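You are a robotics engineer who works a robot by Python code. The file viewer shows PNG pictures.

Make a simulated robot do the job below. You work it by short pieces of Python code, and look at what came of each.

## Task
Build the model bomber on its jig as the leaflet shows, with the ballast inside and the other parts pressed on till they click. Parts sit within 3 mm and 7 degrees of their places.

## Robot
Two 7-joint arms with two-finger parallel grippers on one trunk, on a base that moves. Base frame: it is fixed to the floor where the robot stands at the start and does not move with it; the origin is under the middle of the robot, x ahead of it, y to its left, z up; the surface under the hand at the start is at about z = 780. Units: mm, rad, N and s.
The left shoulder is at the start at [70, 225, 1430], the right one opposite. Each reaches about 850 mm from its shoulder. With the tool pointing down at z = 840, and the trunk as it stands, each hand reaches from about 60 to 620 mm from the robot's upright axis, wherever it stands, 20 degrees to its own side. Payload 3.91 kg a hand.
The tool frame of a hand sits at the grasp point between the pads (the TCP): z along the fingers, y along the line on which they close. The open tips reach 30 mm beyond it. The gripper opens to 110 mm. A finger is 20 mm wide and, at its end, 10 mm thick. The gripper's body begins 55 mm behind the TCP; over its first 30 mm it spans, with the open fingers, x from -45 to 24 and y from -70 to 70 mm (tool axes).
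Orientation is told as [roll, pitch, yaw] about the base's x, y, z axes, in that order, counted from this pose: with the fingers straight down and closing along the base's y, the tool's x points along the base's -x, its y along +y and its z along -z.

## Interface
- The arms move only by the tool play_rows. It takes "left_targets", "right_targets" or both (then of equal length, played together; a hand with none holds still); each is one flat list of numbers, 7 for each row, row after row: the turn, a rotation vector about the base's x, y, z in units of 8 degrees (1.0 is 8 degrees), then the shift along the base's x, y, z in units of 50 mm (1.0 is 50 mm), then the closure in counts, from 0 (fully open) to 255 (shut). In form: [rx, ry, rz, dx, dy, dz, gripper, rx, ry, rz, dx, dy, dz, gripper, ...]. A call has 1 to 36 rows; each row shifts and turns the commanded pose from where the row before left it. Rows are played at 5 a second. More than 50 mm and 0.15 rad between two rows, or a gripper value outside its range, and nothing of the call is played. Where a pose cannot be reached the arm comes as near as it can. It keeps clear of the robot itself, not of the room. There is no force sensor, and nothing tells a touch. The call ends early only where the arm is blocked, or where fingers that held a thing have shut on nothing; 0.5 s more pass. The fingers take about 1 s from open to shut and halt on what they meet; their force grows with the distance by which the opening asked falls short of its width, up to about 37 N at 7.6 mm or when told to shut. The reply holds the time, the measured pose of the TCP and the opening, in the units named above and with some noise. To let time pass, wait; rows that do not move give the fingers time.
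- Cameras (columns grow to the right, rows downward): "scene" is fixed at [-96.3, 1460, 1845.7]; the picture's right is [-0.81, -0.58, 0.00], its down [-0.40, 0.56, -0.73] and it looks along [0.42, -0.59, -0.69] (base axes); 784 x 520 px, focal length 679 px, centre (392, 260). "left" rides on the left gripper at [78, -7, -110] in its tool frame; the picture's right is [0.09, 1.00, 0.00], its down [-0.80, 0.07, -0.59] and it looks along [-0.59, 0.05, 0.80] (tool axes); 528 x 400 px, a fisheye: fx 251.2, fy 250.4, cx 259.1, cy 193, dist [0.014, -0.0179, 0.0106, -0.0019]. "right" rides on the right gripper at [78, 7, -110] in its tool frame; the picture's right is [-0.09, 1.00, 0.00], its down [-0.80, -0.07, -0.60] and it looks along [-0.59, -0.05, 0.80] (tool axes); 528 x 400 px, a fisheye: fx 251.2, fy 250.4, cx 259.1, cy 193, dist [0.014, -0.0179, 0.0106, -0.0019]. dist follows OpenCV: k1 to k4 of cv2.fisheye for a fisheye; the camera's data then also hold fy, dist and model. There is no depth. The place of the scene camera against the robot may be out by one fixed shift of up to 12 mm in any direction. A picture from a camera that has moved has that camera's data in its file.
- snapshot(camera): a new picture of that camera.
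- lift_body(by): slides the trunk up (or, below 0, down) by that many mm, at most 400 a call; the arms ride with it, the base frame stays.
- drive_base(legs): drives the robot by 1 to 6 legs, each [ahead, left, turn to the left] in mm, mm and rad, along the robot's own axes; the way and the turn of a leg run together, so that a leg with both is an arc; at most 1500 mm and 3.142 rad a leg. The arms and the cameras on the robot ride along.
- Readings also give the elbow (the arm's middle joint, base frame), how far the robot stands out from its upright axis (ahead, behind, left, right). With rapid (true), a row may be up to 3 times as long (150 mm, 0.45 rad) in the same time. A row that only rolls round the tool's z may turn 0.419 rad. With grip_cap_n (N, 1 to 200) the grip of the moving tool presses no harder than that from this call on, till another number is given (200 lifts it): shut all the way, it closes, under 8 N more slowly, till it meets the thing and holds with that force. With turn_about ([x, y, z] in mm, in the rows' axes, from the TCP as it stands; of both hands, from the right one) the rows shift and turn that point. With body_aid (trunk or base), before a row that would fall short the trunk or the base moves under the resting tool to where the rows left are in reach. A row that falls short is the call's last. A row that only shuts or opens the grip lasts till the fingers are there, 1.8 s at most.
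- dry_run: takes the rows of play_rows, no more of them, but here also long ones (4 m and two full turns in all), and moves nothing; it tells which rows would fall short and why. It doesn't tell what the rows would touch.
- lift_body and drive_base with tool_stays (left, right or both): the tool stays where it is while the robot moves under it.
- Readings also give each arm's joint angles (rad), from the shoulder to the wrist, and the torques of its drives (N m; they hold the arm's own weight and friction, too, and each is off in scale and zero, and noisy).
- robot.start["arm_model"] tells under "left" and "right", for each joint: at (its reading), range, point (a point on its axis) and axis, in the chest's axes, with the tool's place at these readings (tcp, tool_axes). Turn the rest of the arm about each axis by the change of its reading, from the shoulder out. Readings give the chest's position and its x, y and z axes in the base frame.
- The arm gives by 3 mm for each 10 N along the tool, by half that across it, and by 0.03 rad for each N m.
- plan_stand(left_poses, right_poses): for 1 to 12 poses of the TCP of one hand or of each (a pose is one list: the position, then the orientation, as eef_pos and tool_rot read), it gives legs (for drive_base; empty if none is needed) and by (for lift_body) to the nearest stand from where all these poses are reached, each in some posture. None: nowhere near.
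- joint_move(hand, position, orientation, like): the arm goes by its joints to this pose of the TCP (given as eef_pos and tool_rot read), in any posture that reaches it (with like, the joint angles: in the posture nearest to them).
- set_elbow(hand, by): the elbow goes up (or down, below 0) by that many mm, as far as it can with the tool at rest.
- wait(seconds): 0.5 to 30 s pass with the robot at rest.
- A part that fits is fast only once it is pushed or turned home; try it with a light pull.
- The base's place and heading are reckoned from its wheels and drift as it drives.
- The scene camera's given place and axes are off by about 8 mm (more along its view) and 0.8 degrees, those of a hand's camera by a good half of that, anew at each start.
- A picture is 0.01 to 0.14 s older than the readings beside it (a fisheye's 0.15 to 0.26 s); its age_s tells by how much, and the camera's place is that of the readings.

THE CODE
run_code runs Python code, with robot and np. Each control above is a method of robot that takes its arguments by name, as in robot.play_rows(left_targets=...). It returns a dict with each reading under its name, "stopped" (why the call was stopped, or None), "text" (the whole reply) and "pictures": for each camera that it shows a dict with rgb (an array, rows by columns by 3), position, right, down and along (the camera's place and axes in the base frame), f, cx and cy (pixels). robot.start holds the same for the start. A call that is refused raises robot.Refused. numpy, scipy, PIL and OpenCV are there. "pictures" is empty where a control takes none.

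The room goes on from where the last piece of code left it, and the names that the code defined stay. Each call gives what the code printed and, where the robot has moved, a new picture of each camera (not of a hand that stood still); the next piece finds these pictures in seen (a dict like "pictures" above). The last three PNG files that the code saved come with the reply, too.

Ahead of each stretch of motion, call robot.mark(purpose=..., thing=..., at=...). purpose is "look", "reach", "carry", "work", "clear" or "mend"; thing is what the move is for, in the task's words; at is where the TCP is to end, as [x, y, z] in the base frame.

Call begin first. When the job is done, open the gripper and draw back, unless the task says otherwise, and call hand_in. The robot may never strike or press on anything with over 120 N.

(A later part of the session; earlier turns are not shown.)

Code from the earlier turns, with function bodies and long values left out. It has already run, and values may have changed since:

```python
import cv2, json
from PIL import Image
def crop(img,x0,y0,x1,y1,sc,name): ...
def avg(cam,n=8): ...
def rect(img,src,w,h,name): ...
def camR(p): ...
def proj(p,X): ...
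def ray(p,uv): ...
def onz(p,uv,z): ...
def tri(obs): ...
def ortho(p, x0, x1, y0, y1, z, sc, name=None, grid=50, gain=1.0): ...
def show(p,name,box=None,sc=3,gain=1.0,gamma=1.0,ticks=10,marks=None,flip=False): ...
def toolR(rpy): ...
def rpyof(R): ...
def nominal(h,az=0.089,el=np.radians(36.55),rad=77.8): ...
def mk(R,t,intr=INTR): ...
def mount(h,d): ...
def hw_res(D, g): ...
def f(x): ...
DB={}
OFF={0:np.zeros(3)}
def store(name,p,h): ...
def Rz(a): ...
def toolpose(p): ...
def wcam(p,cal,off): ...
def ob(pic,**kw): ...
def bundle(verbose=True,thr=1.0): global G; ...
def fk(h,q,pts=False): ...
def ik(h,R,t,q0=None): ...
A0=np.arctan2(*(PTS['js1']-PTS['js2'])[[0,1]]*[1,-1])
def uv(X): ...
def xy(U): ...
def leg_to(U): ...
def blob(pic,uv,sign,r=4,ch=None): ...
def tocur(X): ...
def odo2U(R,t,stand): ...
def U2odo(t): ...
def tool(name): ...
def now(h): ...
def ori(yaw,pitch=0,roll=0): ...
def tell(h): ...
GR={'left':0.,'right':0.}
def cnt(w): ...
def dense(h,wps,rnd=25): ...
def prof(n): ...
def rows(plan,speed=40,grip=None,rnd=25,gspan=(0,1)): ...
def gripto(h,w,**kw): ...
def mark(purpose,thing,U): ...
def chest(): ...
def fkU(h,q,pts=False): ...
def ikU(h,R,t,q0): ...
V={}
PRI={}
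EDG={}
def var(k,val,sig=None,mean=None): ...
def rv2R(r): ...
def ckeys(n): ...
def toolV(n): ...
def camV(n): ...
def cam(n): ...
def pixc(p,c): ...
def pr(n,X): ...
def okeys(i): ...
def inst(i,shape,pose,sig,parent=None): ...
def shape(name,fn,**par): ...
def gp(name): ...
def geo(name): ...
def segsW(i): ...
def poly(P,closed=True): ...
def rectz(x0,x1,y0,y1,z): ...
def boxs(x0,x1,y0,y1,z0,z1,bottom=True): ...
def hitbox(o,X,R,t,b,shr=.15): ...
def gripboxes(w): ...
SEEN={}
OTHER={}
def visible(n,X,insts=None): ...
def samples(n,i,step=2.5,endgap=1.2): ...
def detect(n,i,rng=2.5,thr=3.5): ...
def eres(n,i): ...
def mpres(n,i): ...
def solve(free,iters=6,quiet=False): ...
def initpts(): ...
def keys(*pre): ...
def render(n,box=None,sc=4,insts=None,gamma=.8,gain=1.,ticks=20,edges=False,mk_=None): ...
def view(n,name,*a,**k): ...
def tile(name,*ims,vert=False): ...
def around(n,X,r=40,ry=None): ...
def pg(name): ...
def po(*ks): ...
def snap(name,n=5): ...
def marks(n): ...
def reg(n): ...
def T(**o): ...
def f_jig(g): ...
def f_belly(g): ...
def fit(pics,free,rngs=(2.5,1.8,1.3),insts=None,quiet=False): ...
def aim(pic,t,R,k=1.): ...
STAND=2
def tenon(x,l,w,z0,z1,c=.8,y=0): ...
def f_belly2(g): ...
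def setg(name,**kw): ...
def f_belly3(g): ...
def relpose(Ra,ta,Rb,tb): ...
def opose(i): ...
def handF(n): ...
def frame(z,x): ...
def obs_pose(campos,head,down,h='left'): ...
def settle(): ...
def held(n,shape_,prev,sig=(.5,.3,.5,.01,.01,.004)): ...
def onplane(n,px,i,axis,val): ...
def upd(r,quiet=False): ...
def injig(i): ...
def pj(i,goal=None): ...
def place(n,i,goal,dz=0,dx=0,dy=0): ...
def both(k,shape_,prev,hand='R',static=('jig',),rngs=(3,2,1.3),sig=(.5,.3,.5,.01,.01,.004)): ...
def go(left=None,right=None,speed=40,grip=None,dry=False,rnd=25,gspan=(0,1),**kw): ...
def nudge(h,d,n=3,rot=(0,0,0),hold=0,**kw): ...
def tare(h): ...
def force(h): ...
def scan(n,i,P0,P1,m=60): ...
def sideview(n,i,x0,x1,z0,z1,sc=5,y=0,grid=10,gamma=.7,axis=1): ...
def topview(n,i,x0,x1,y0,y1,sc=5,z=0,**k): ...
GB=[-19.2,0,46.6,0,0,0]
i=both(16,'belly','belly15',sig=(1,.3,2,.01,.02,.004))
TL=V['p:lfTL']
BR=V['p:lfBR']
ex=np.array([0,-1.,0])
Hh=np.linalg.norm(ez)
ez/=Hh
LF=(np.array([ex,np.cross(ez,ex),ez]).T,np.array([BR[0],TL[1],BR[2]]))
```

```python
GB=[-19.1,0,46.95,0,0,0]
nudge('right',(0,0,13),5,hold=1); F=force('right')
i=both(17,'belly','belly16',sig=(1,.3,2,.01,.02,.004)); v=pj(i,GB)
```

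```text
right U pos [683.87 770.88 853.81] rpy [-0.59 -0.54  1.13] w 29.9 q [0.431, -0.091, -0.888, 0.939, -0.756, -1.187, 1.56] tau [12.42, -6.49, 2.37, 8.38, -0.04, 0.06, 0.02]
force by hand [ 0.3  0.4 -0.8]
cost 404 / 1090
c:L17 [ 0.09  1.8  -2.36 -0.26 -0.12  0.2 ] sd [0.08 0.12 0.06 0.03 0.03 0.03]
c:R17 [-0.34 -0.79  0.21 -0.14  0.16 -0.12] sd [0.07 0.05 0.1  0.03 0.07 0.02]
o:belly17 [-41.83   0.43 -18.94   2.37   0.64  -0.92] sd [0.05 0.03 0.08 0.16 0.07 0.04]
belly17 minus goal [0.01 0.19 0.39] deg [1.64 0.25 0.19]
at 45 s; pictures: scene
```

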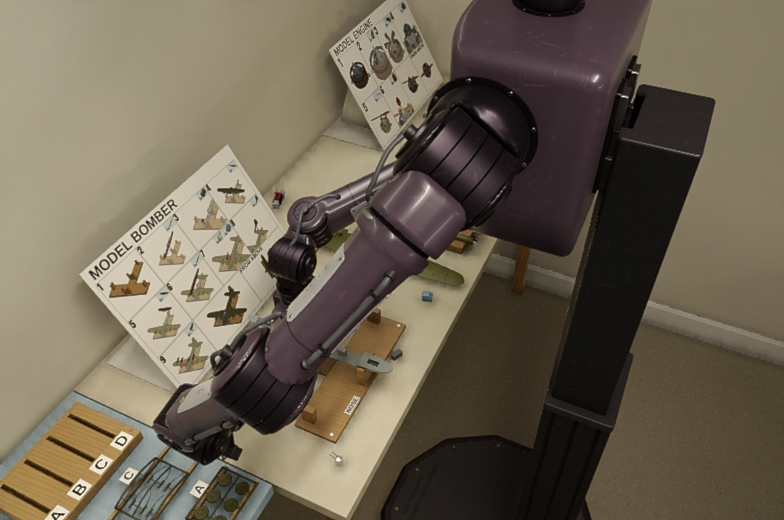

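```python
nudge('right',(0,0,2),2,hold=1); F=force('right')
i=both(18,'belly','belly17',sig=(1,.3,2,.01,.02,.004)); v=pj(i,GB)
```

```text
right U pos [683.05 769.64 857.13] rpy [-0.58 -0.55  1.05] w 29.9 q [0.428, -0.089, -0.881, 0.951, -0.763, -1.197, 1.566] tau [12.4, -6.48, 2.2, 7.99, -0.07, -0.01, 0.03]
force by hand [ 0.1  0.2 -1.2]
cost 378 / 1084
c:L18 [-0.38  1.53 -2.14 -0.23 -0.12  0.2 ] sd [0.08 0.12 0.06 0.03 0.03 0.03]
c:R18 [ 0.56  0.   -1.07 -0.17  0.1  -0.11] sd [0.07 0.05 0.1  0.03 0.06 0.02]
o:belly18 [-41.85   0.48 -18.73   2.06   0.72  -0.91] sd [0.05 0.03 0.08 0.15 0.07 0.04]
belly18 minus goal [ 0.09 -0.16  2.58] deg [1.32 0.26 0.13]
at 46 s; pictures: scene
```

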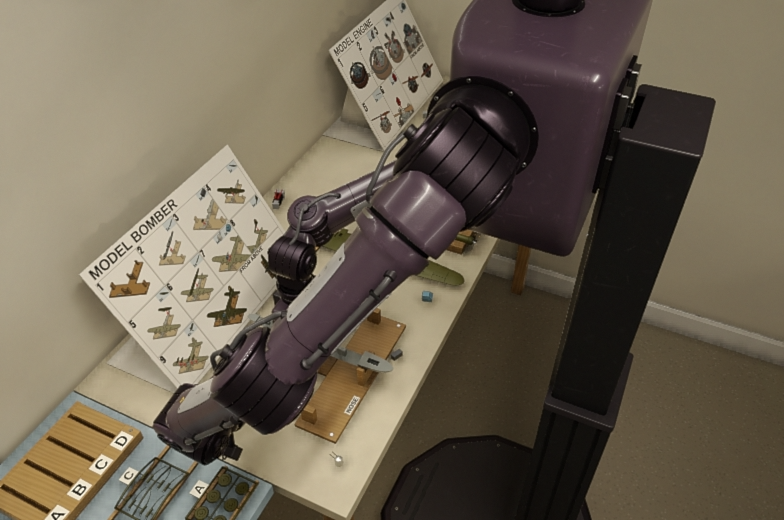

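```python
mark('carry','lower fuselage (belly) on the jig',now('right')[1]-[0,0,2.6])
nudge('right',(0,0,-5),3); force('right')
mark('clear','lower fuselage (belly)',now('right')[1]+[0,0,30])
gripto('right',44)
def f_box(g): return boxs(-g.l,g.l,-g.w,g.w,0,g.h),[(-g.l,g.l,-g.w,g.w,-.5,g.h)]
shape('bal',f_box,l=(10,1.5),w=(4.7,1),h=(9,2))
ZT=V['o:jig'][2]-gp('jig').th; print('table',ZT)
c=tri([(cam('S0'),(396.1,353.2)),(cam('L2'),(211,82.7)),(cam('L7'),(73.3,80))]); print(c)
a=onz(cam('L2'),(206,75.5),c[0][2]);b=onz(cam('L2'),(220,83),c[0][2]); yw=np.arctan2(*(b-a)[[1,0]]); print(np.degrees(yw))
inst('bal0','bal',[*c[0][:2],ZT,0,0,yw],[3,3,.2,1e-3,1e-3,.1])
ps=['S0','L0','L1','L2','L7']
for n in ps: SEEN[n].append('bal0')
fit(ps,['o:bal0','g:bal'],(1.5,1.2,1),insts=['bal0']); pg('bal'); pj('bal0')
tile('a.png',*[render(n,around(n,c[0],16),12,ticks=0) for n in ('S0','L0','L2','L7')])
```

```text
right U pos [684.1  771.19 852.91] rpy [-0.66 -0.46  1.14] w 29.9 q [0.435, -0.094, -0.89, 0.929, -0.749, -1.182, 1.555] tau [10.91, -6.77, 1.91, 7.43, -0.06, 0.34, 0.0]
force by hand [ 0.1  2.  -4.9]
right U pos [683.71 770.97 851.56] rpy [-0.62 -0.5   1.14] w 44.5 q [0.436, -0.094, -0.894, 0.925, -0.745, -1.178, 1.553] tau [12.48, -6.43, 2.43, 7.98, 0.01, -0.02, -0.01]
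table 779.8761365777035
(array([522.228, 698.462, 789.379]), [array([-0. ,  0.2]), array([-0. , -0.2]), array([-0.2,  0.2])])
63.13085005084969
cost 19 / 78
bal {'l': (10.98, 0.22), 'w': (4.97, 0.14), 'h': (12.24, 0.52)}
bal0 in jig [-138.66  -70.91   -7.5 ] deg [ 0.    0.   65.19]
at 47 s; pictures: scene, right, a.png
```

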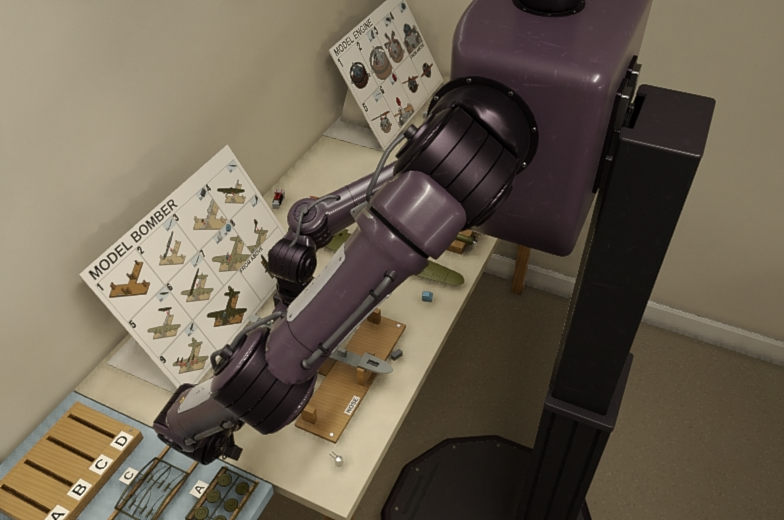

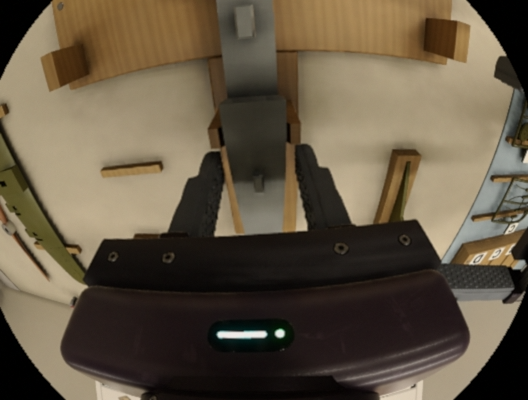

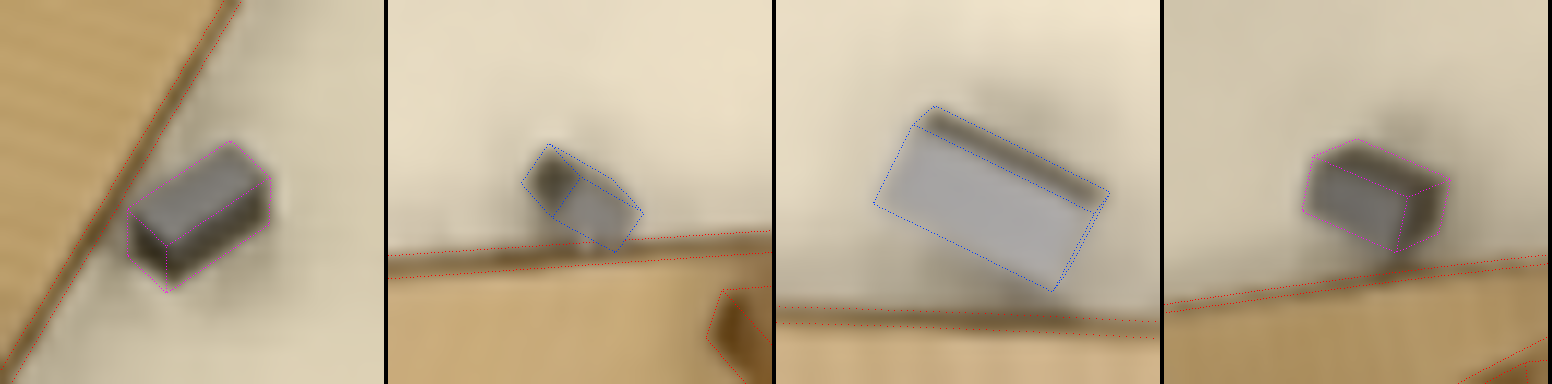

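```python
def J(x,y,z): R,t=opose('jig'); return R@np.array([x,y,z],float)+t
R_,t_=now('right')
w1=[(t_+[0,0,30],None),(J(-90,-25,100),ori(22))]
w2=[(J(-138.66,-70.9,52),ori(65.1))]
w3=[(J(-138.66,-70.9,31),ori(65.1)),(J(-138.66,-70.9,85),ori(55)),(J(-123.6,0,100),ori(0)),(J(-123.6,0,78),ori(0))]
go(right=w1,dry=True,speed=25);go(right=w1+w2,dry=True,speed=30);go(right=w1+w2+w3,dry=True,speed=40)
```

```text
9 every row is in reach
13 every row is in reach
21 every row is in reach
at 47 s; pictures: scene
```

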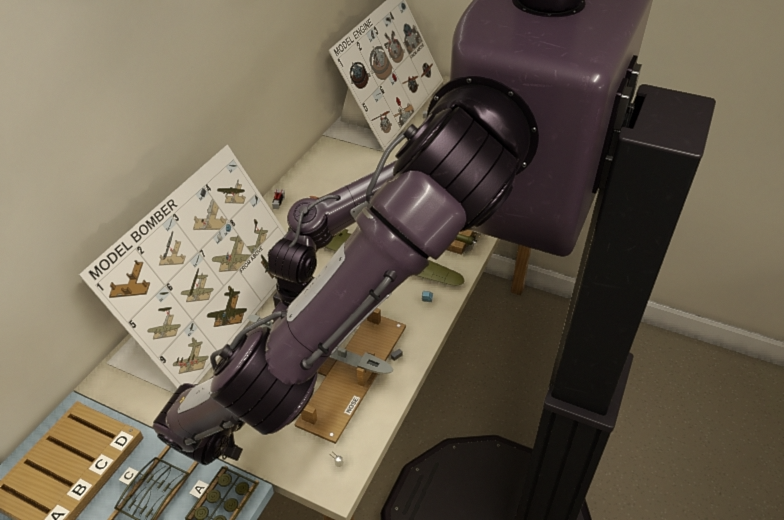

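```python
mark('reach','ballast',J(-138.66,-70.9,31))
go(right=w1,speed=25); settle()
inst('bellyJ','belly',GB,[.6,.6,.4,.03,.01,.02],'jig')
def both(k,shape_=None,prev=None,hand='R',static=None,rngs=(3,2,1.3),sig=(.5,.3,.5,.01,.01,.004),free=(),extraR=(),extraL=()):
    static=STATIC if static is None else static
    L,R='L%d'%k,'R%d'%k; snap(L);snap(R); fr=['c:'+L,'c:'+R]
    SEEN[L]=list(static)+list(extraL);SEEN[R]=list(static)+list(extraR);OTHER[L]=[R];OTHER[R]=[L]
    for n in (L,R):
        pv=[m for m in DB if m[0]==n[0] and m!=n and m in SEEN][-1]
        if np.linalg.norm(DB[pv]['position']-DB[n]['position'])<30 and DB[pv]['stand']==DB[n]['stand']: V['c:'+n]=V['c:'+pv].copy(); PRI['c:'+n]=(V['c:'+pv].copy(),np.array([1.2,1.2,1,.002,.002,.002]))
    i=None
    if shape_:
        i=held(hand+str(k),shape_,prev,sig); fr.append('o:'+i); SEEN[L].append(i);SEEN[R].append(i)
    fit([L,R],fr[:2],(5,3),insts=['jig'],quiet=True)
    fit([L,R],fr+list(free),rngs); po(*fr); return i
STATIC=['jig','bellyJ']
both(19,free=['o:bellyJ'],extraR=['bal0']); pj('bellyJ',GB)
view('R19','a.png',(80,0,440,245),4,ticks=0)
```

```text
right U pos [570.83 742.54 887.05] rpy [ 0.11 -0.05 21.98] w 44.5 q [0.187, 0.096, -0.913, 1.431, -1.112, -1.34, 1.621] tau [8.88, -5.92, 1.94, 7.94, 0.03, 0.04, -0.05]
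cost 476 / 1228
c:L19 [-0.28  1.42 -2.09 -0.27 -0.1   0.2 ] sd [0.08 0.12 0.06 0.03 0.03 0.03]
c:R19 [-0.56  0.44  1.27  0.   -0.08 -0.16] sd [0.12 0.1  0.09 0.04 0.08 0.02]
bellyJ minus goal [-0.1  -0.02  0.05] deg [ 2.39  0.03 -0.18]
at 50 s; pictures: scene, right, a.png
```

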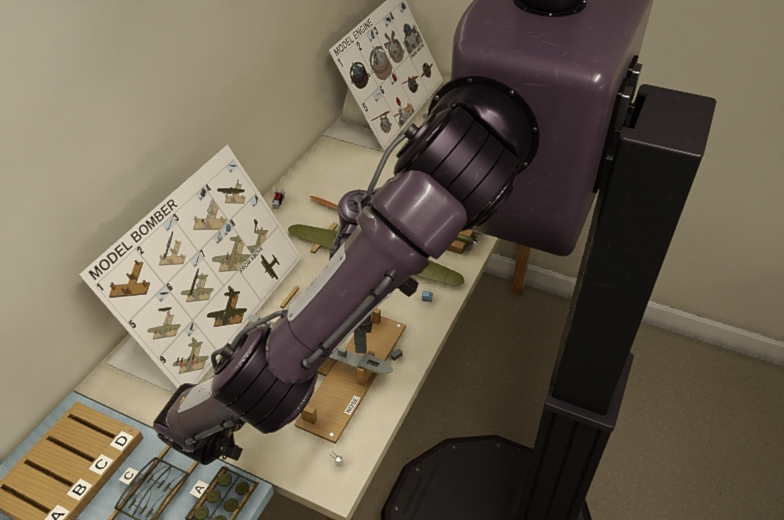

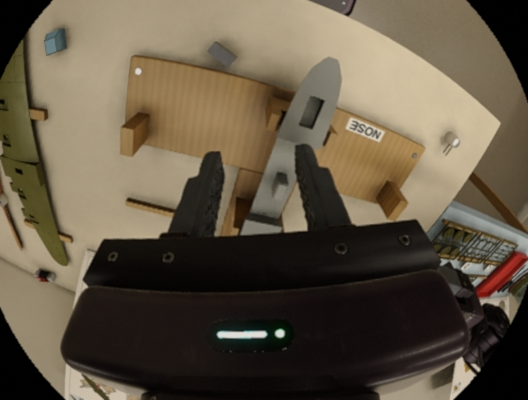

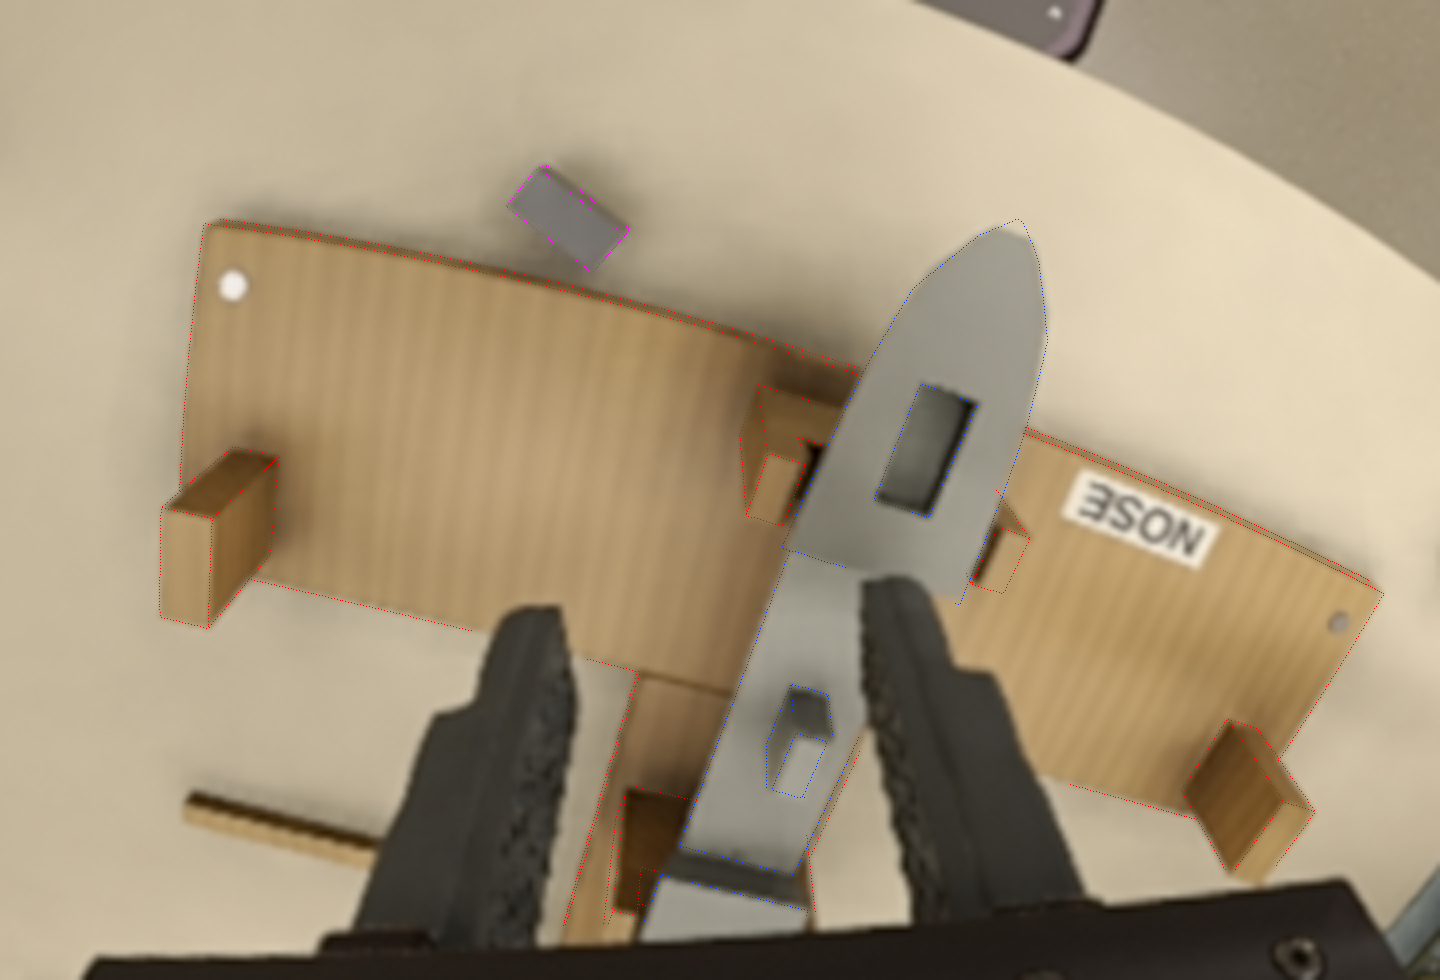

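```python
EDG.pop(('L19','bellyJ'))
fit(['R19'],['c:R19','o:bellyJ'],(1.3,1.2)); pj('bellyJ',GB); po('o:bellyJ')
go(right=[(J(-132,-65,85),ori(58)),aim('R19',J(-138.66,-70.9,45),ori(65.1))],grip={'right':24},speed=25,rnd=15); settle()
both(20,extraR=['bal0']); EDG.pop(('L20','bellyJ'))
fit(['R19','R20'],['c:R19','c:R20','o:bellyJ','g:belly','o:bal0','g:bal'],(1.5,1.2)); pj('bellyJ',GB); po('o:bellyJ'); pj('bal0'); pg('bal'); pg('belly')
print('hand in ballast',relpose(*opose('bal0'),*handF('R20'))*[1,1,1,57.3,57.3,57.3],'hand in jig',relpose(*opose('jig'),*handF('R20')))
view('R20','a.png',(140,60,400,245),5,ticks=0)
```

```text
cost 190 / 587
bellyJ minus goal [-0.44  0.16  0.85] deg [ 0.11 -0.01 -0.03]
o:bellyJ [-19.54   0.16  47.8    0.11  -0.01  -0.03] sd [0.12 0.1  0.18 0.34 0.19 0.08]
right U pos [523.47 697.39 831.11] rpy [ 0.2  -0.03 65.14] w 23.9 q [0.349, 0.312, -1.337, 1.461, -0.927, -1.045, 1.049] tau [7.67, -3.46, 3.59, 7.18, -0.18, -0.14, 0.05]
cost 389 / 857
c:L20 [-0.25  1.84 -2.05 -0.28 -0.09  0.17] sd [0.07 0.11 0.05 0.02 0.02 0.03]
c:R20 [ 0.91  0.26  0.39  0.17 -0.4  -0.11] sd [0.1  0.12 0.16 0.1  0.11 0.06]
cost 2144 / 6210
bellyJ minus goal [-0.13  0.29  0.53] deg [-0.01 -0.05 -0.06]
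o:bellyJ [-19.23   0.29  47.48  -0.01  -0.05  -0.06] sd [0.2  0.12 0.25 0.37 0.27 0.1 ]
bal0 in jig [-138.82  -70.92   -7.48] deg [ 0.   -0.   65.91]
bal {'l': (10.98, 0.08), 'w': (5.04, 0.05), 'h': (12.12, 0.3)}
belly {'w0': (17.07, 0.03), 'w25': (16.82, 0.02), 'w50': (15.87, 0.06), 'w75': (14.45, 0.03), 'w100': (12.62, 0.07), 'xt0': (101.88, 0.1), 'xt1': (146.85, 0.11), 'xT': (168.25, 0.25), 'wt1': (9.52, 0.28), 'wt2': (7.4, 0.26), 'wT': (4.11, 0.41), 'xn': (-80.02, 0.15), 'wn': (16.97, 0.18), 'wn100': (16.01, 0.14), 'wn115': (14.47, 0.14), 'wn130': (12.05, 0.16), 'wn142': (5.76, 0.23), 'xN': (-145.88, 0.46), 'wf': (13.7, 0.01), 'zf': (-10.96, 0.02), 'wq0': (11.86, 0.11), 'wq1': (8.6, 0.12), 'zq': (-4.15, 0.04), 'ax': (-40.25, 0.02), 'al': (7.88, 0.02), 'aw': (3.95, 0.01), 'az': (5.35, 0.06), 'bx': (47.33, 0.09), 'bl': (5.71, 0.06), 'bw': (2.99, 0.03), 'bz': (5.92, 0.15), 'cx': (124.57, 0.12), 'cl': (6.24, 0.12), 'cw': (1.99, 0.11), 'cz': (3.49, 0.09), 'kx': (-104.78, 0.17), 'kl': (11.21, 0.11), 'kw': (5.14, 0.07)}
hand in ballast [-0.129 -1.589 53.504 -0.04  -0.382 -0.718] hand in jig [-137.421  -71.692   46.028   -0.001   -0.007    1.138]
at 53 s; pictures: scene, right, a.png
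```

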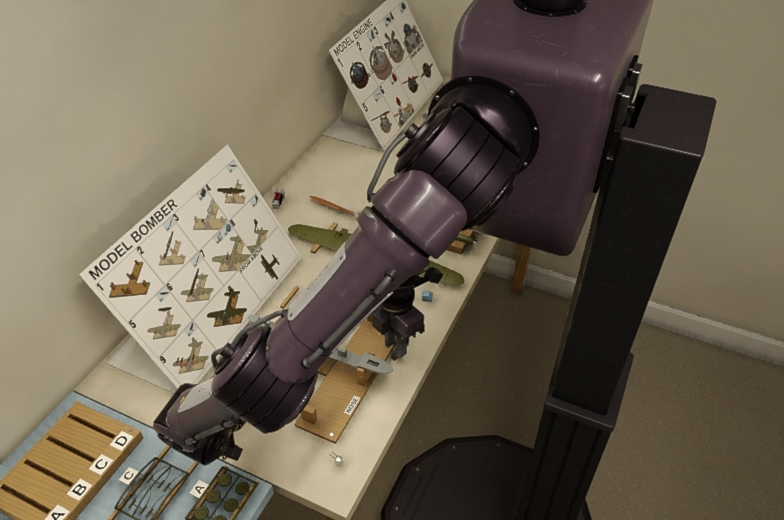

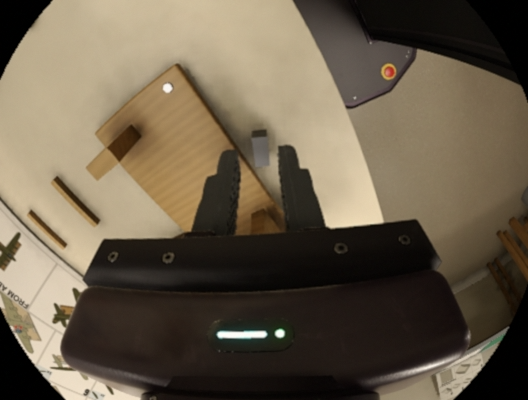

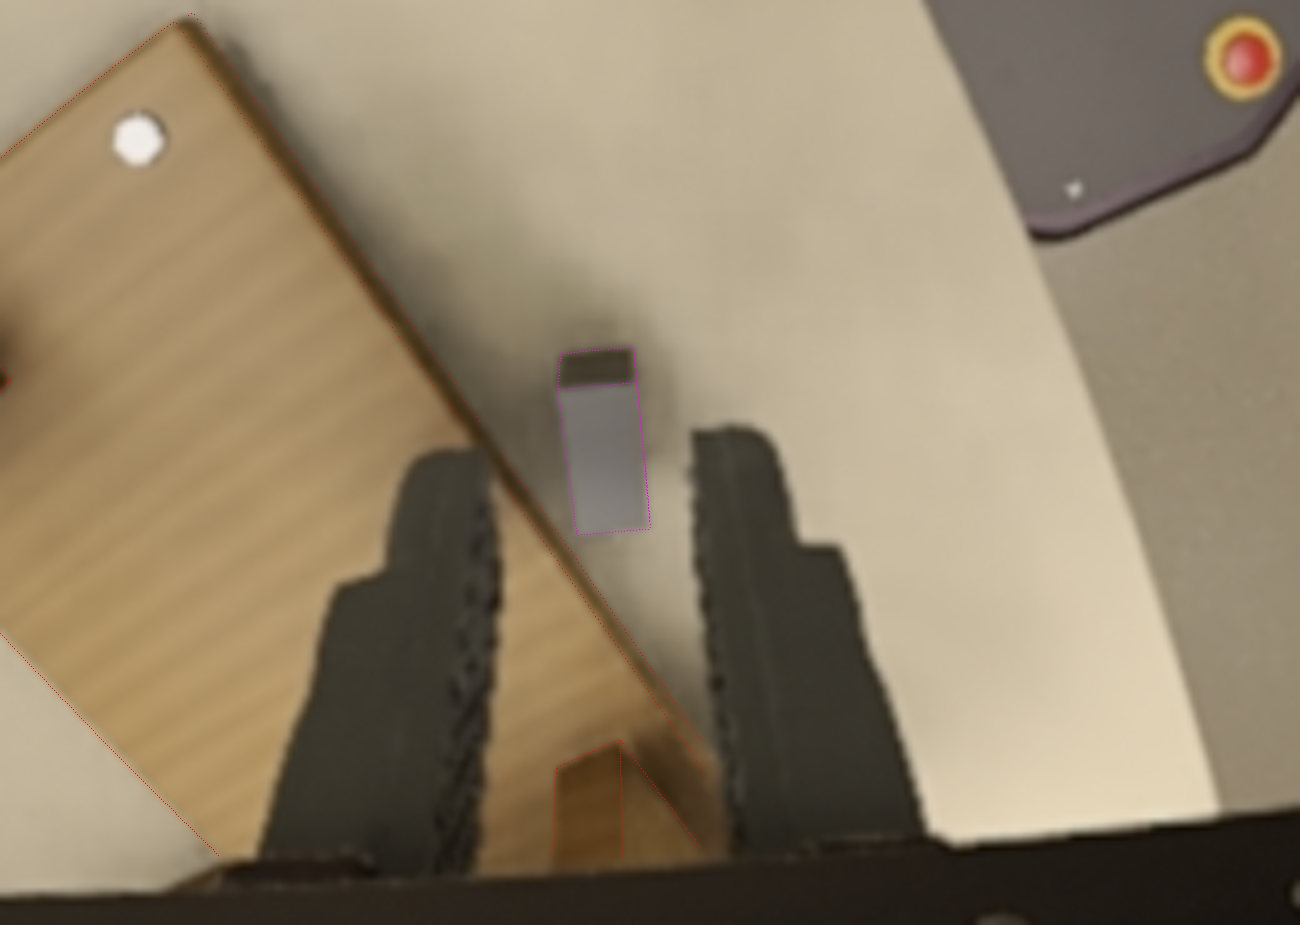

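```python
_samples=samples
def detect(n,i,rng=2.5,thr=3.5):
    idx,fr,uv_,T=samples(n,i)
    if len(idx)==0: EDG.pop((n,i),None); return 0
    N=np.stack([-T[:,1],T[:,0]],1)
    i2,_,u2,T2=samples(n,i,step=1,endgap=0); d=u2[None]-uv_[:,None]; dn=np.abs((d*N[:,None]).sum(2)); dt=np.abs((d*T[:,None]).sum(2))
    keep=~((dn>.6)&(dn<2.0)&(dt<.8)&(np.abs(T@T2.T)>.9)&(i2[None]!=idx[:,None])).any(1)
    idx,fr,uv_,T,N=[a[keep] for a in (idx,fr,uv_,T,N)]
    if len(idx)==0: EDG.pop((n,i),None); return 0
    s=np.arange(-rng-1,rng+1.01,.25); im=DB[n]['flt'].astype(np.float32); P=0
    for d in (-1,0,1):
        Q=(uv_+d*T)[:,None]+s[None,:,None]*N[:,None]; P=P+cv2.remap(im,Q[...,0].astype(np.float32),Q[...,1].astype(np.float32),cv2.INTER_CUBIC)/3
    D=P[:,4:]-P[:,:-4]; lum=D.mean(2,keepdims=True); g=np.sqrt((lum[...,0])**2+4*((D-lum)**2).mean(2)); ss=s[2:-2]; out=[]
    for j in range(len(idx)):
        a=g[j]; k=np.where((a[1:-1]>=a[:-2])&(a[1:-1]>a[2:])&(a[1:-1]>thr))[0]+1
        if len(k)==0: continue
        k=k[np.argmax(a[k]*np.exp(-.5*(ss[k]/(.6*rng))**2))]; off=ss[k]+.25*.5*(a[k-1]-a[k+1])/(a[k-1]-2*a[k]+a[k+1])
        out.append((idx[j],fr[j],*(uv_[j]+off*N[j]),*N[j],np.hypot(.45,3/a[k])))
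    if out: EDG[(n,i)]=np.array(out)
    else: EDG.pop((n,i),None)
    return len(out)
def handat(n,i,p,yaw=0,k=1.):
    R,t=opose(i); y0=np.arctan2(R[1,0],R[0,0]); return aim(n,Rz(y0)@np.array(p,float)+t,ori(np.degrees(y0)+yaw),k)
def ph(n,i): v=relpose(*opose(i),*handF(n)); print('hand in',i,np.round(v[:3],2),np.round(np.degrees(v[3:]),2)); return v
tare('right')
go(right=[handat('R20','bal0',(0,0,45)),handat('R20','bal0',(0,0,38.3))],speed=5,rnd=2); settle(); force('right')
both(21,extraR=['bal0']); ph('R21','bal0');ph('R21','jig')
view('R21','a.png',(140,60,400,245),5,ticks=0)
```

```text
right U pos [521.67 698.41 818.46] rpy [ 0.03  0.33 66.09] w 23.8 q [0.361, 0.298, -1.375, 1.412, -0.867, -1.019, 1.004] tau [7.81, -3.9, 2.59, 5.49, 0.43, 0.48, -0.11]
force by hand [ 1.   4.1 -9. ]
cost 217 / 646
c:L21 [ 1.39  0.49 -1.86 -0.18 -0.05  0.16] sd [0.08 0.12 0.06 0.03 0.03 0.03]
c:R21 [ 0.17 -0.28  1.04  0.35 -0.49 -0.12] sd [0.07 0.08 0.13 0.08 0.08 0.06]
hand in bal0 [-0.57 -0.13 39.5 ] [-0.35 -0.17  0.16]
hand in jig [-138.93  -71.5    32.02] [-0.35 -0.17 66.07]
at 55 s; pictures: scene, right, a.png
```

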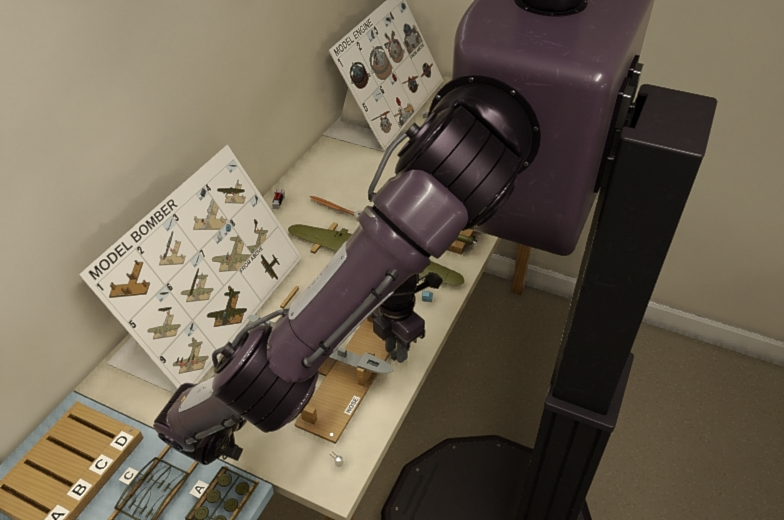

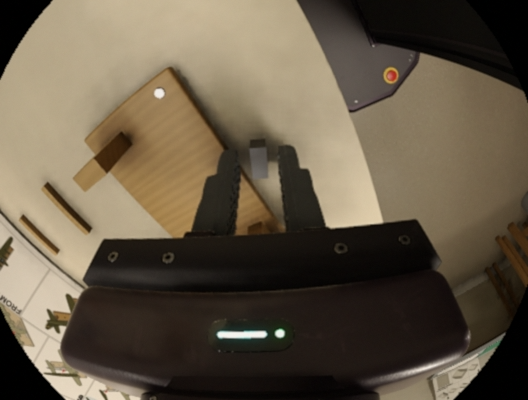

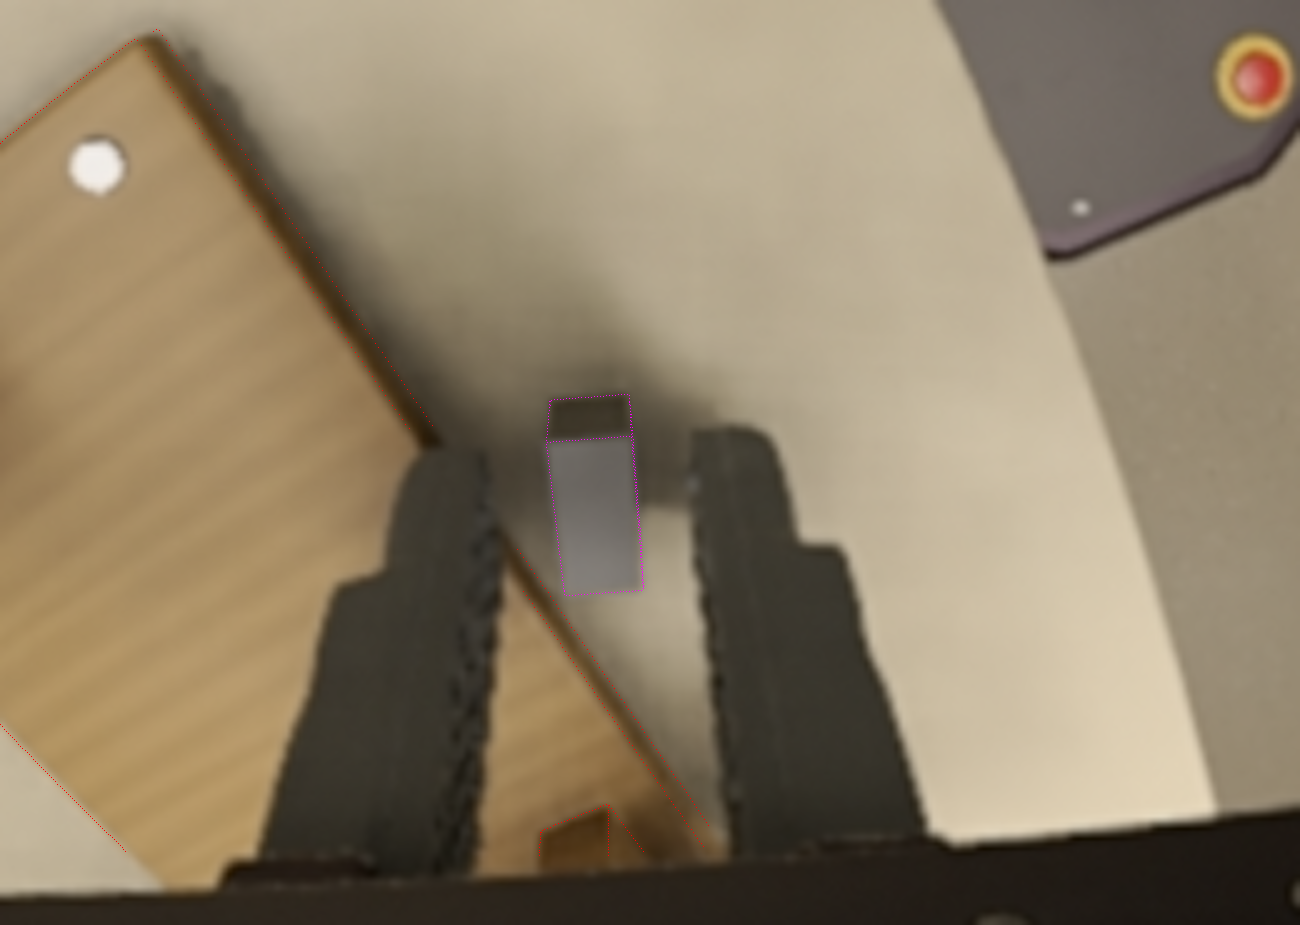

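```python
nudge('right',(0,0,3),2); force('right')
both(22,extraR=['bal0']); ph('R22','bal0');ph('R22','jig')
```

```text
right U pos [521.01 699.46 820.44] rpy [ 0.29  0.24 66.17] w 23.7 q [0.36, 0.3, -1.37, 1.417, -0.878, -1.019, 1.005] tau [8.52, -2.53, 3.75, 7.29, -0.15, 0.06, 0.03]
force by hand [ 0.2 -0.  -0. ]
cost 219 / 647
c:L22 [ 1.67  0.67 -2.03 -0.19 -0.03  0.16] sd [0.08 0.12 0.06 0.03 0.03 0.03]
c:R22 [ 1.03 -0.74 -0.38  0.35 -0.53 -0.08] sd [0.07 0.08 0.13 0.08 0.08 0.06]
hand in bal0 [ 0.1  -0.04 40.07] [-0.05 -0.29  0.28]
hand in jig [-138.75  -70.85   32.6 ] [-0.05 -0.29 66.19]
at 56 s; pictures: scene
```

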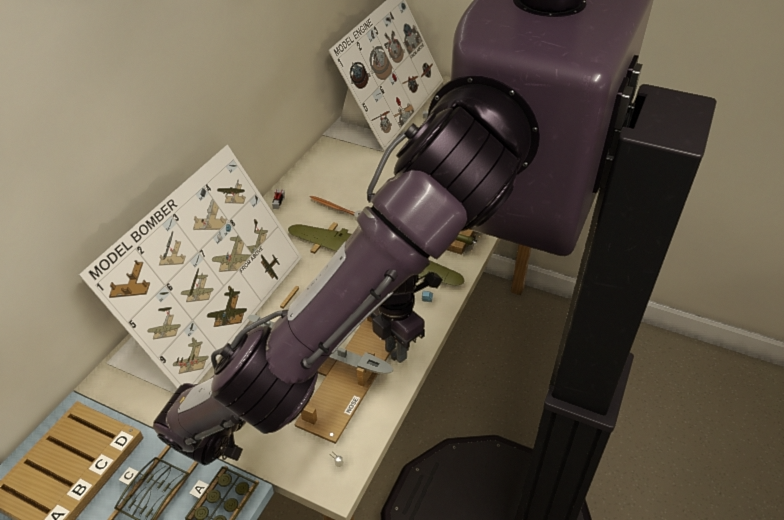

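```python
gripto('right',0,grip_cap_n=14)
mark('carry','ballast into the nose pocket',J(-124,0,80))
R_,t_=now('right')
go(right=[(t_+[0,0,35],None),(J(-134,-55,96),ori(48))],speed=25,rnd=15); settle()
inst('balH','bal',relpose(*handF('R22'),*opose('bal0'))*[1,0,1,0,1,0],1)
i=both(23,'bal','balH',sig=(1,.3,1,.03,.03,.01))
tile('a.png',render('R23',(215,115,305,200),9,ticks=0),render('L23',around('L23',opose(i)[1],30),12,ticks=0))
```

```text
right U pos [522.1  699.05 820.66] rpy [ 0.51  0.66 66.14] w 8.8 q [0.358, 0.293, -1.36, 1.408, -0.892, -1.023, 1.009] tau [7.95, -3.73, 3.91, 7.41, -0.2, -0.17, 0.0]
right U pos [527.44 714.55 883.41] rpy [-0.51 -0.18 47.61] w 8.8 q [0.208, 0.243, -1.08, 1.573, -1.18, -1.26, 1.408] tau [7.75, -4.41, 2.47, 7.72, 0.04, -0.1, 0.0]
cost 218 / 685
c:L23 [ 1.56  0.37 -1.83 -0.19 -0.03  0.16] sd [0.08 0.12 0.06 0.03 0.03 0.03]
c:R23 [-1.02 -0.89  0.59  0.26 -0.2  -0.17] sd [0.16 0.21 0.14 0.1  0.09 0.05]
o:bal23 [  0.37   0.12 -41.19   0.12   0.95  -0.07] sd [0.28 0.18 0.38 1.48 1.01 0.51]
at 59 s; pictures: scene, right, a.png
```

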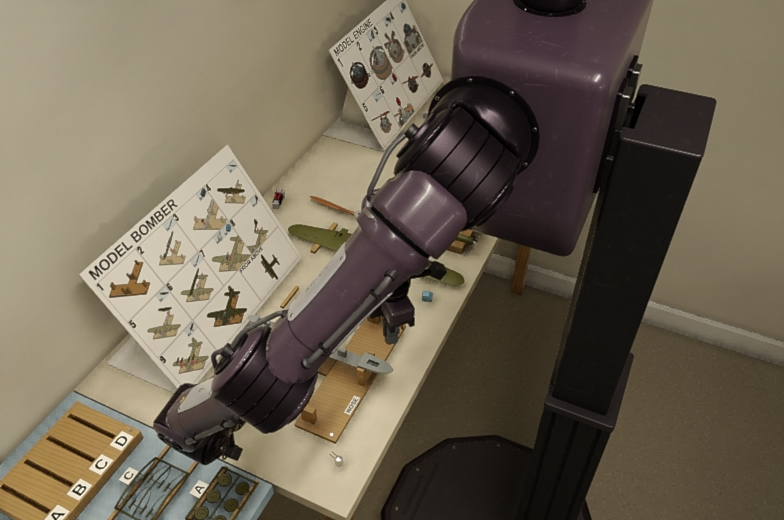

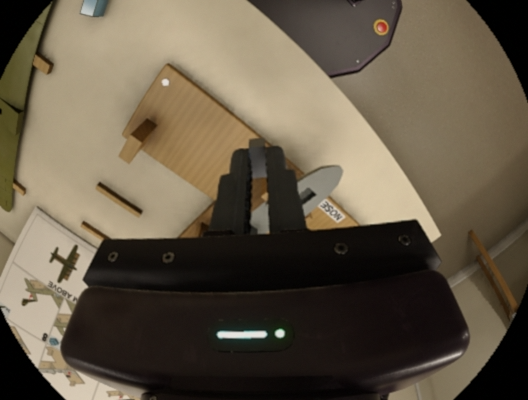

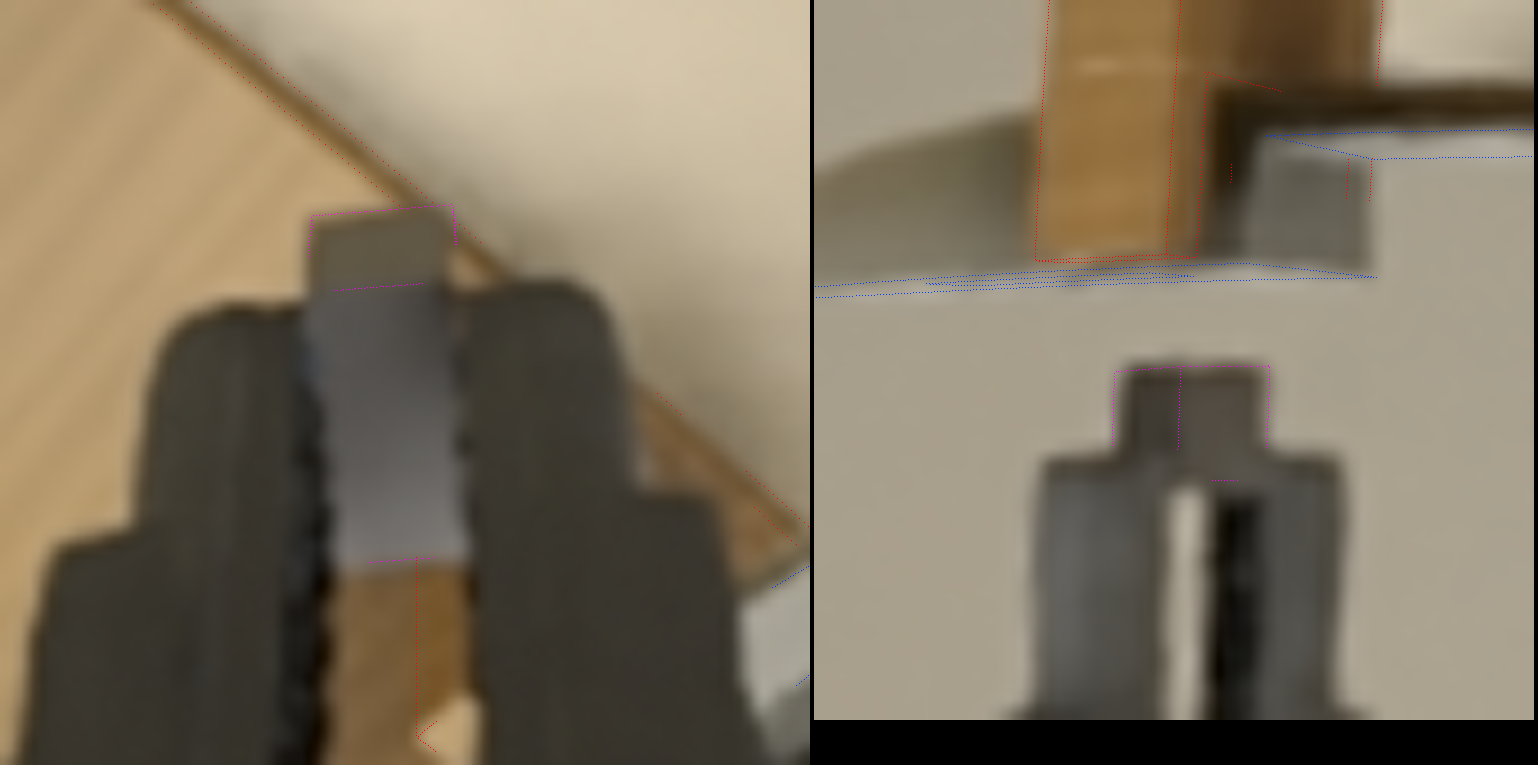

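```python
V['o:bal23']=np.array([0,0.1,-40.8,0,0,0.]); V['o:bellyJ'][2]=47.15
GBal=[-124.0,0.25,47.1,0,0,0]
go(right=[place('R23','bal23',GBal,12),place('R23','bal23',GBal,2.5)],speed=15,rnd=6); settle()
def gripboxes(w): return [(-11,11,w/2+.2,w/2+11.5,-60,32),(-11,11,-w/2-11.5,-w/2-.2,-60,32),(-11.5,11.5,w/2+1,w/2+16,-60,6),(-11.5,11.5,-w/2-16,-w/2-1,-60,6)]
i=both(24,'bal','bal23',sig=(1,.3,1,.01,.02,.005),free=['o:bellyJ']); pj(i,GBal); pj('bellyJ',GB); print(relpose(*opose('bellyJ'),*opose(i)))
tile('a.png',render('R24',(215,100,305,185),9,ticks=0,gamma=.6),render('L24',around('L24',opose(i)[1],30),12,ticks=0))
tile('b.png',render('R24',(235,125,285,170),16,ticks=5,gamma=.6,insts=[]),render('L24',around('L24',opose(i)[1],22),16,ticks=5,insts=[]))
```

```text
right U pos [536.77 770.55 877.13] rpy [0.01 0.2  0.07] w 8.8 q [0.115, 0.077, -0.998, 1.447, -0.829, -1.382, 1.813] tau [6.57, -6.73, 1.84, 8.25, -0.18, -0.13, -0.05]
cost 424 / 1299
c:L24 [ 1.51  0.6  -1.89 -0.2   0.    0.15] sd [0.08 0.12 0.06 0.03 0.03 0.03]
c:R24 [-0.28 -0.14  0.96 -0.2  -0.43 -0.14] sd [0.1  0.07 0.11 0.03 0.07 0.03]
o:bal24 [ -0.14  -0.14 -41.02  -0.09  -0.46   0.04] sd [0.18 0.13 0.22 0.55 0.94 0.28]
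bal24 minus goal [-0.46  0.45  2.37] deg [-0.3  -0.66  0.11]
bellyJ minus goal [-0.2   0.33  0.56] deg [-0.37  0.03  0.02]
[-105.165    0.384    1.908    0.001   -0.012    0.002]
at 62 s; pictures: scene, right, a.png, b.png
```

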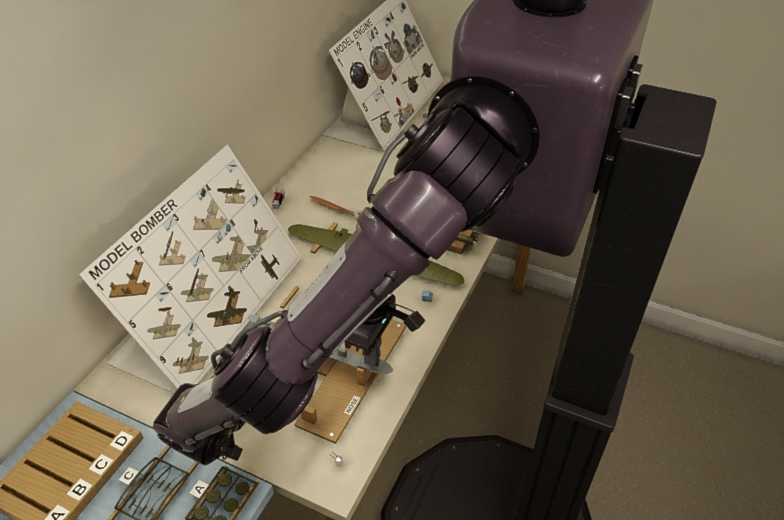

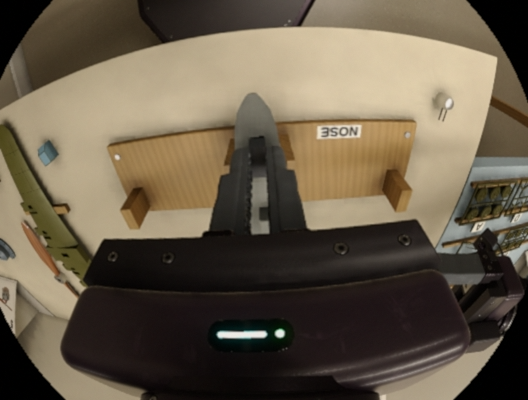

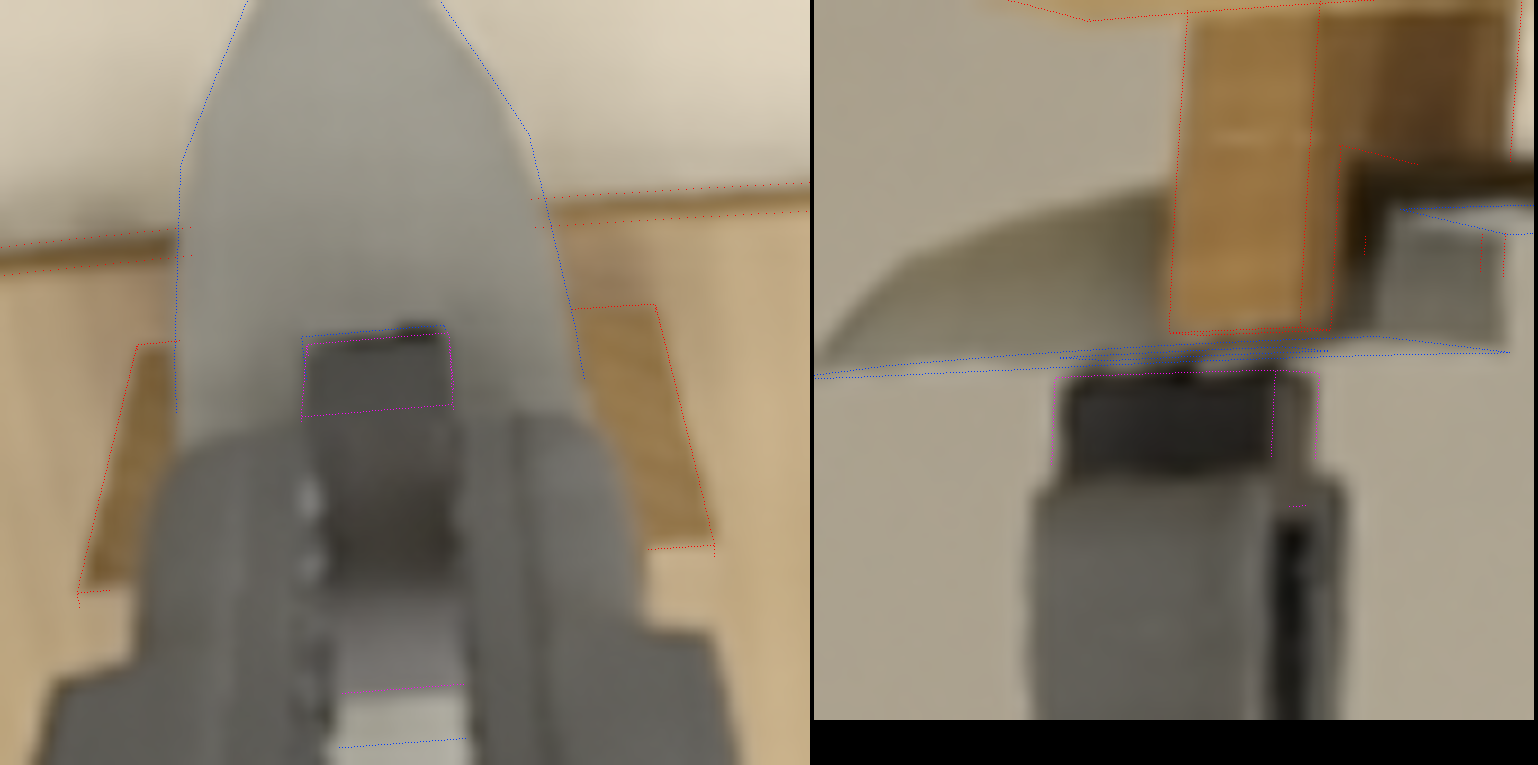

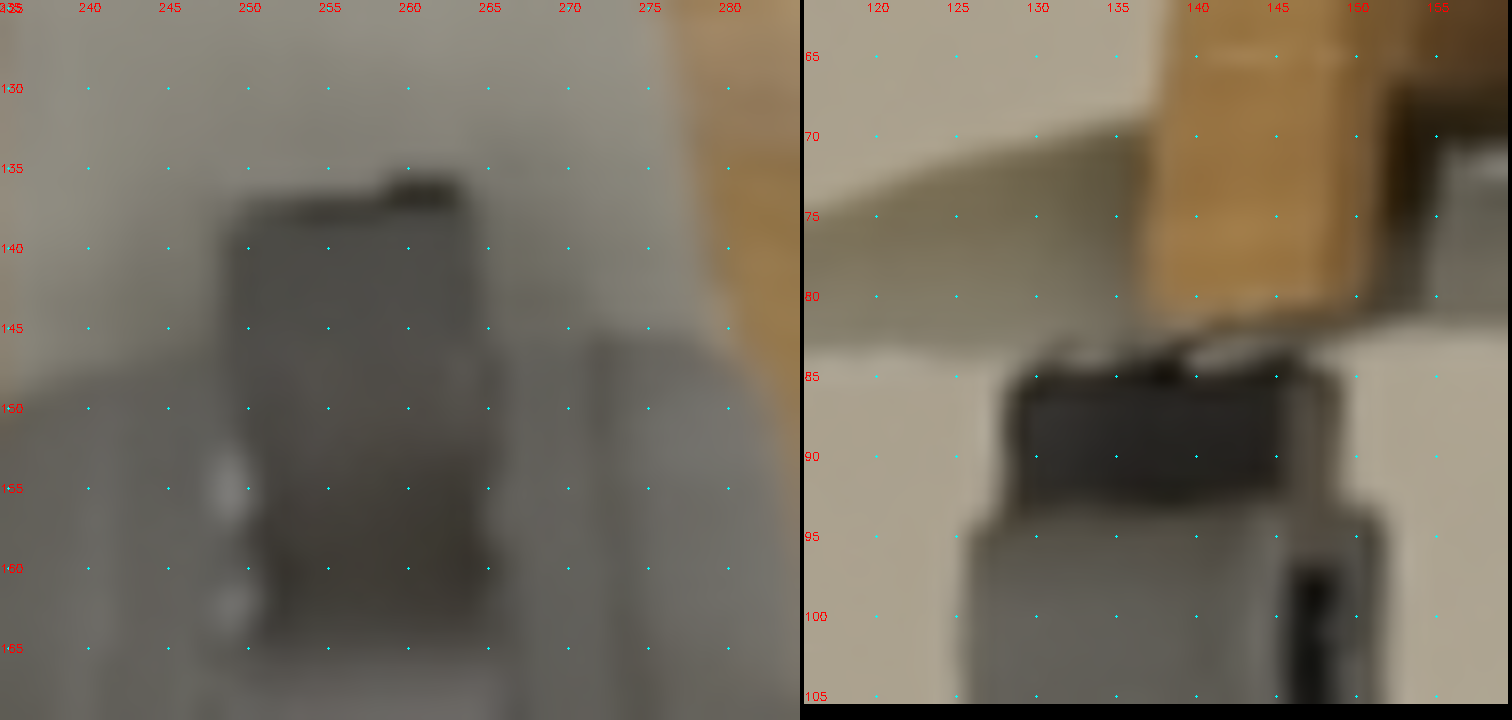

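```python
tare('right')
def steps(h,ds,**kw):
    M=Rz(A0-OFF[STAND][2]); o=[]
    for d in ds: d=list(d)+[0]*(6-len(d)); o+=list(M@np.array(d[3:],float)/8)+list(M@np.array(d[:3],float)/50)+[GR[h]]
    r=upd(robot.play_rows(**{h+'_targets':[float(x) for x in o]},**kw)); tell(h); force(h)
steps('right',[(.35,-.4,-.8),(0,0,-1),(0,0,-1.2),(0,0,0)])
i=both(25,'bal','bal24',sig=(.3,.3,.3,.01,.02,.005)); pj(i,GBal); print(relpose(*opose('bellyJ'),*opose(i)))
tile('b.png',render('R25',(235,125,285,170),16,ticks=5,gamma=.6,insts=[]),render('L25',around('L25',opose(i)[1],22),16,ticks=5,insts=[]))
```

```text
right U pos [537.47 771.54 873.91] rpy [-0.04  0.15  0.2 ] w 8.8 q [0.122, 0.079, -1.007, 1.435, -0.82, -1.372, 1.812] tau [6.88, -6.87, 1.41, 8.81, -0.06, -0.07, 0.01]
force by hand [-0.   0.2  0.6]
cost 247 / 789
c:L25 [ 1.53  0.41 -1.86 -0.18 -0.01  0.17] sd [0.08 0.12 0.06 0.03 0.03 0.03]
c:R25 [-0.63 -1.07  1.2  -0.14 -0.41 -0.21] sd [0.08 0.06 0.1  0.03 0.06 0.02]
o:bal25 [  0.14  -0.17 -40.61  -0.07  -0.09   0.06] sd [0.17 0.15 0.24 0.56 0.95 0.28]
bal25 minus goal [ 0.25  0.38 -0.06] deg [-0.25 -0.36  0.15]
[-104.454    0.333   -0.525    0.002   -0.007    0.002]
at 63 s; pictures: scene, b.png
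```

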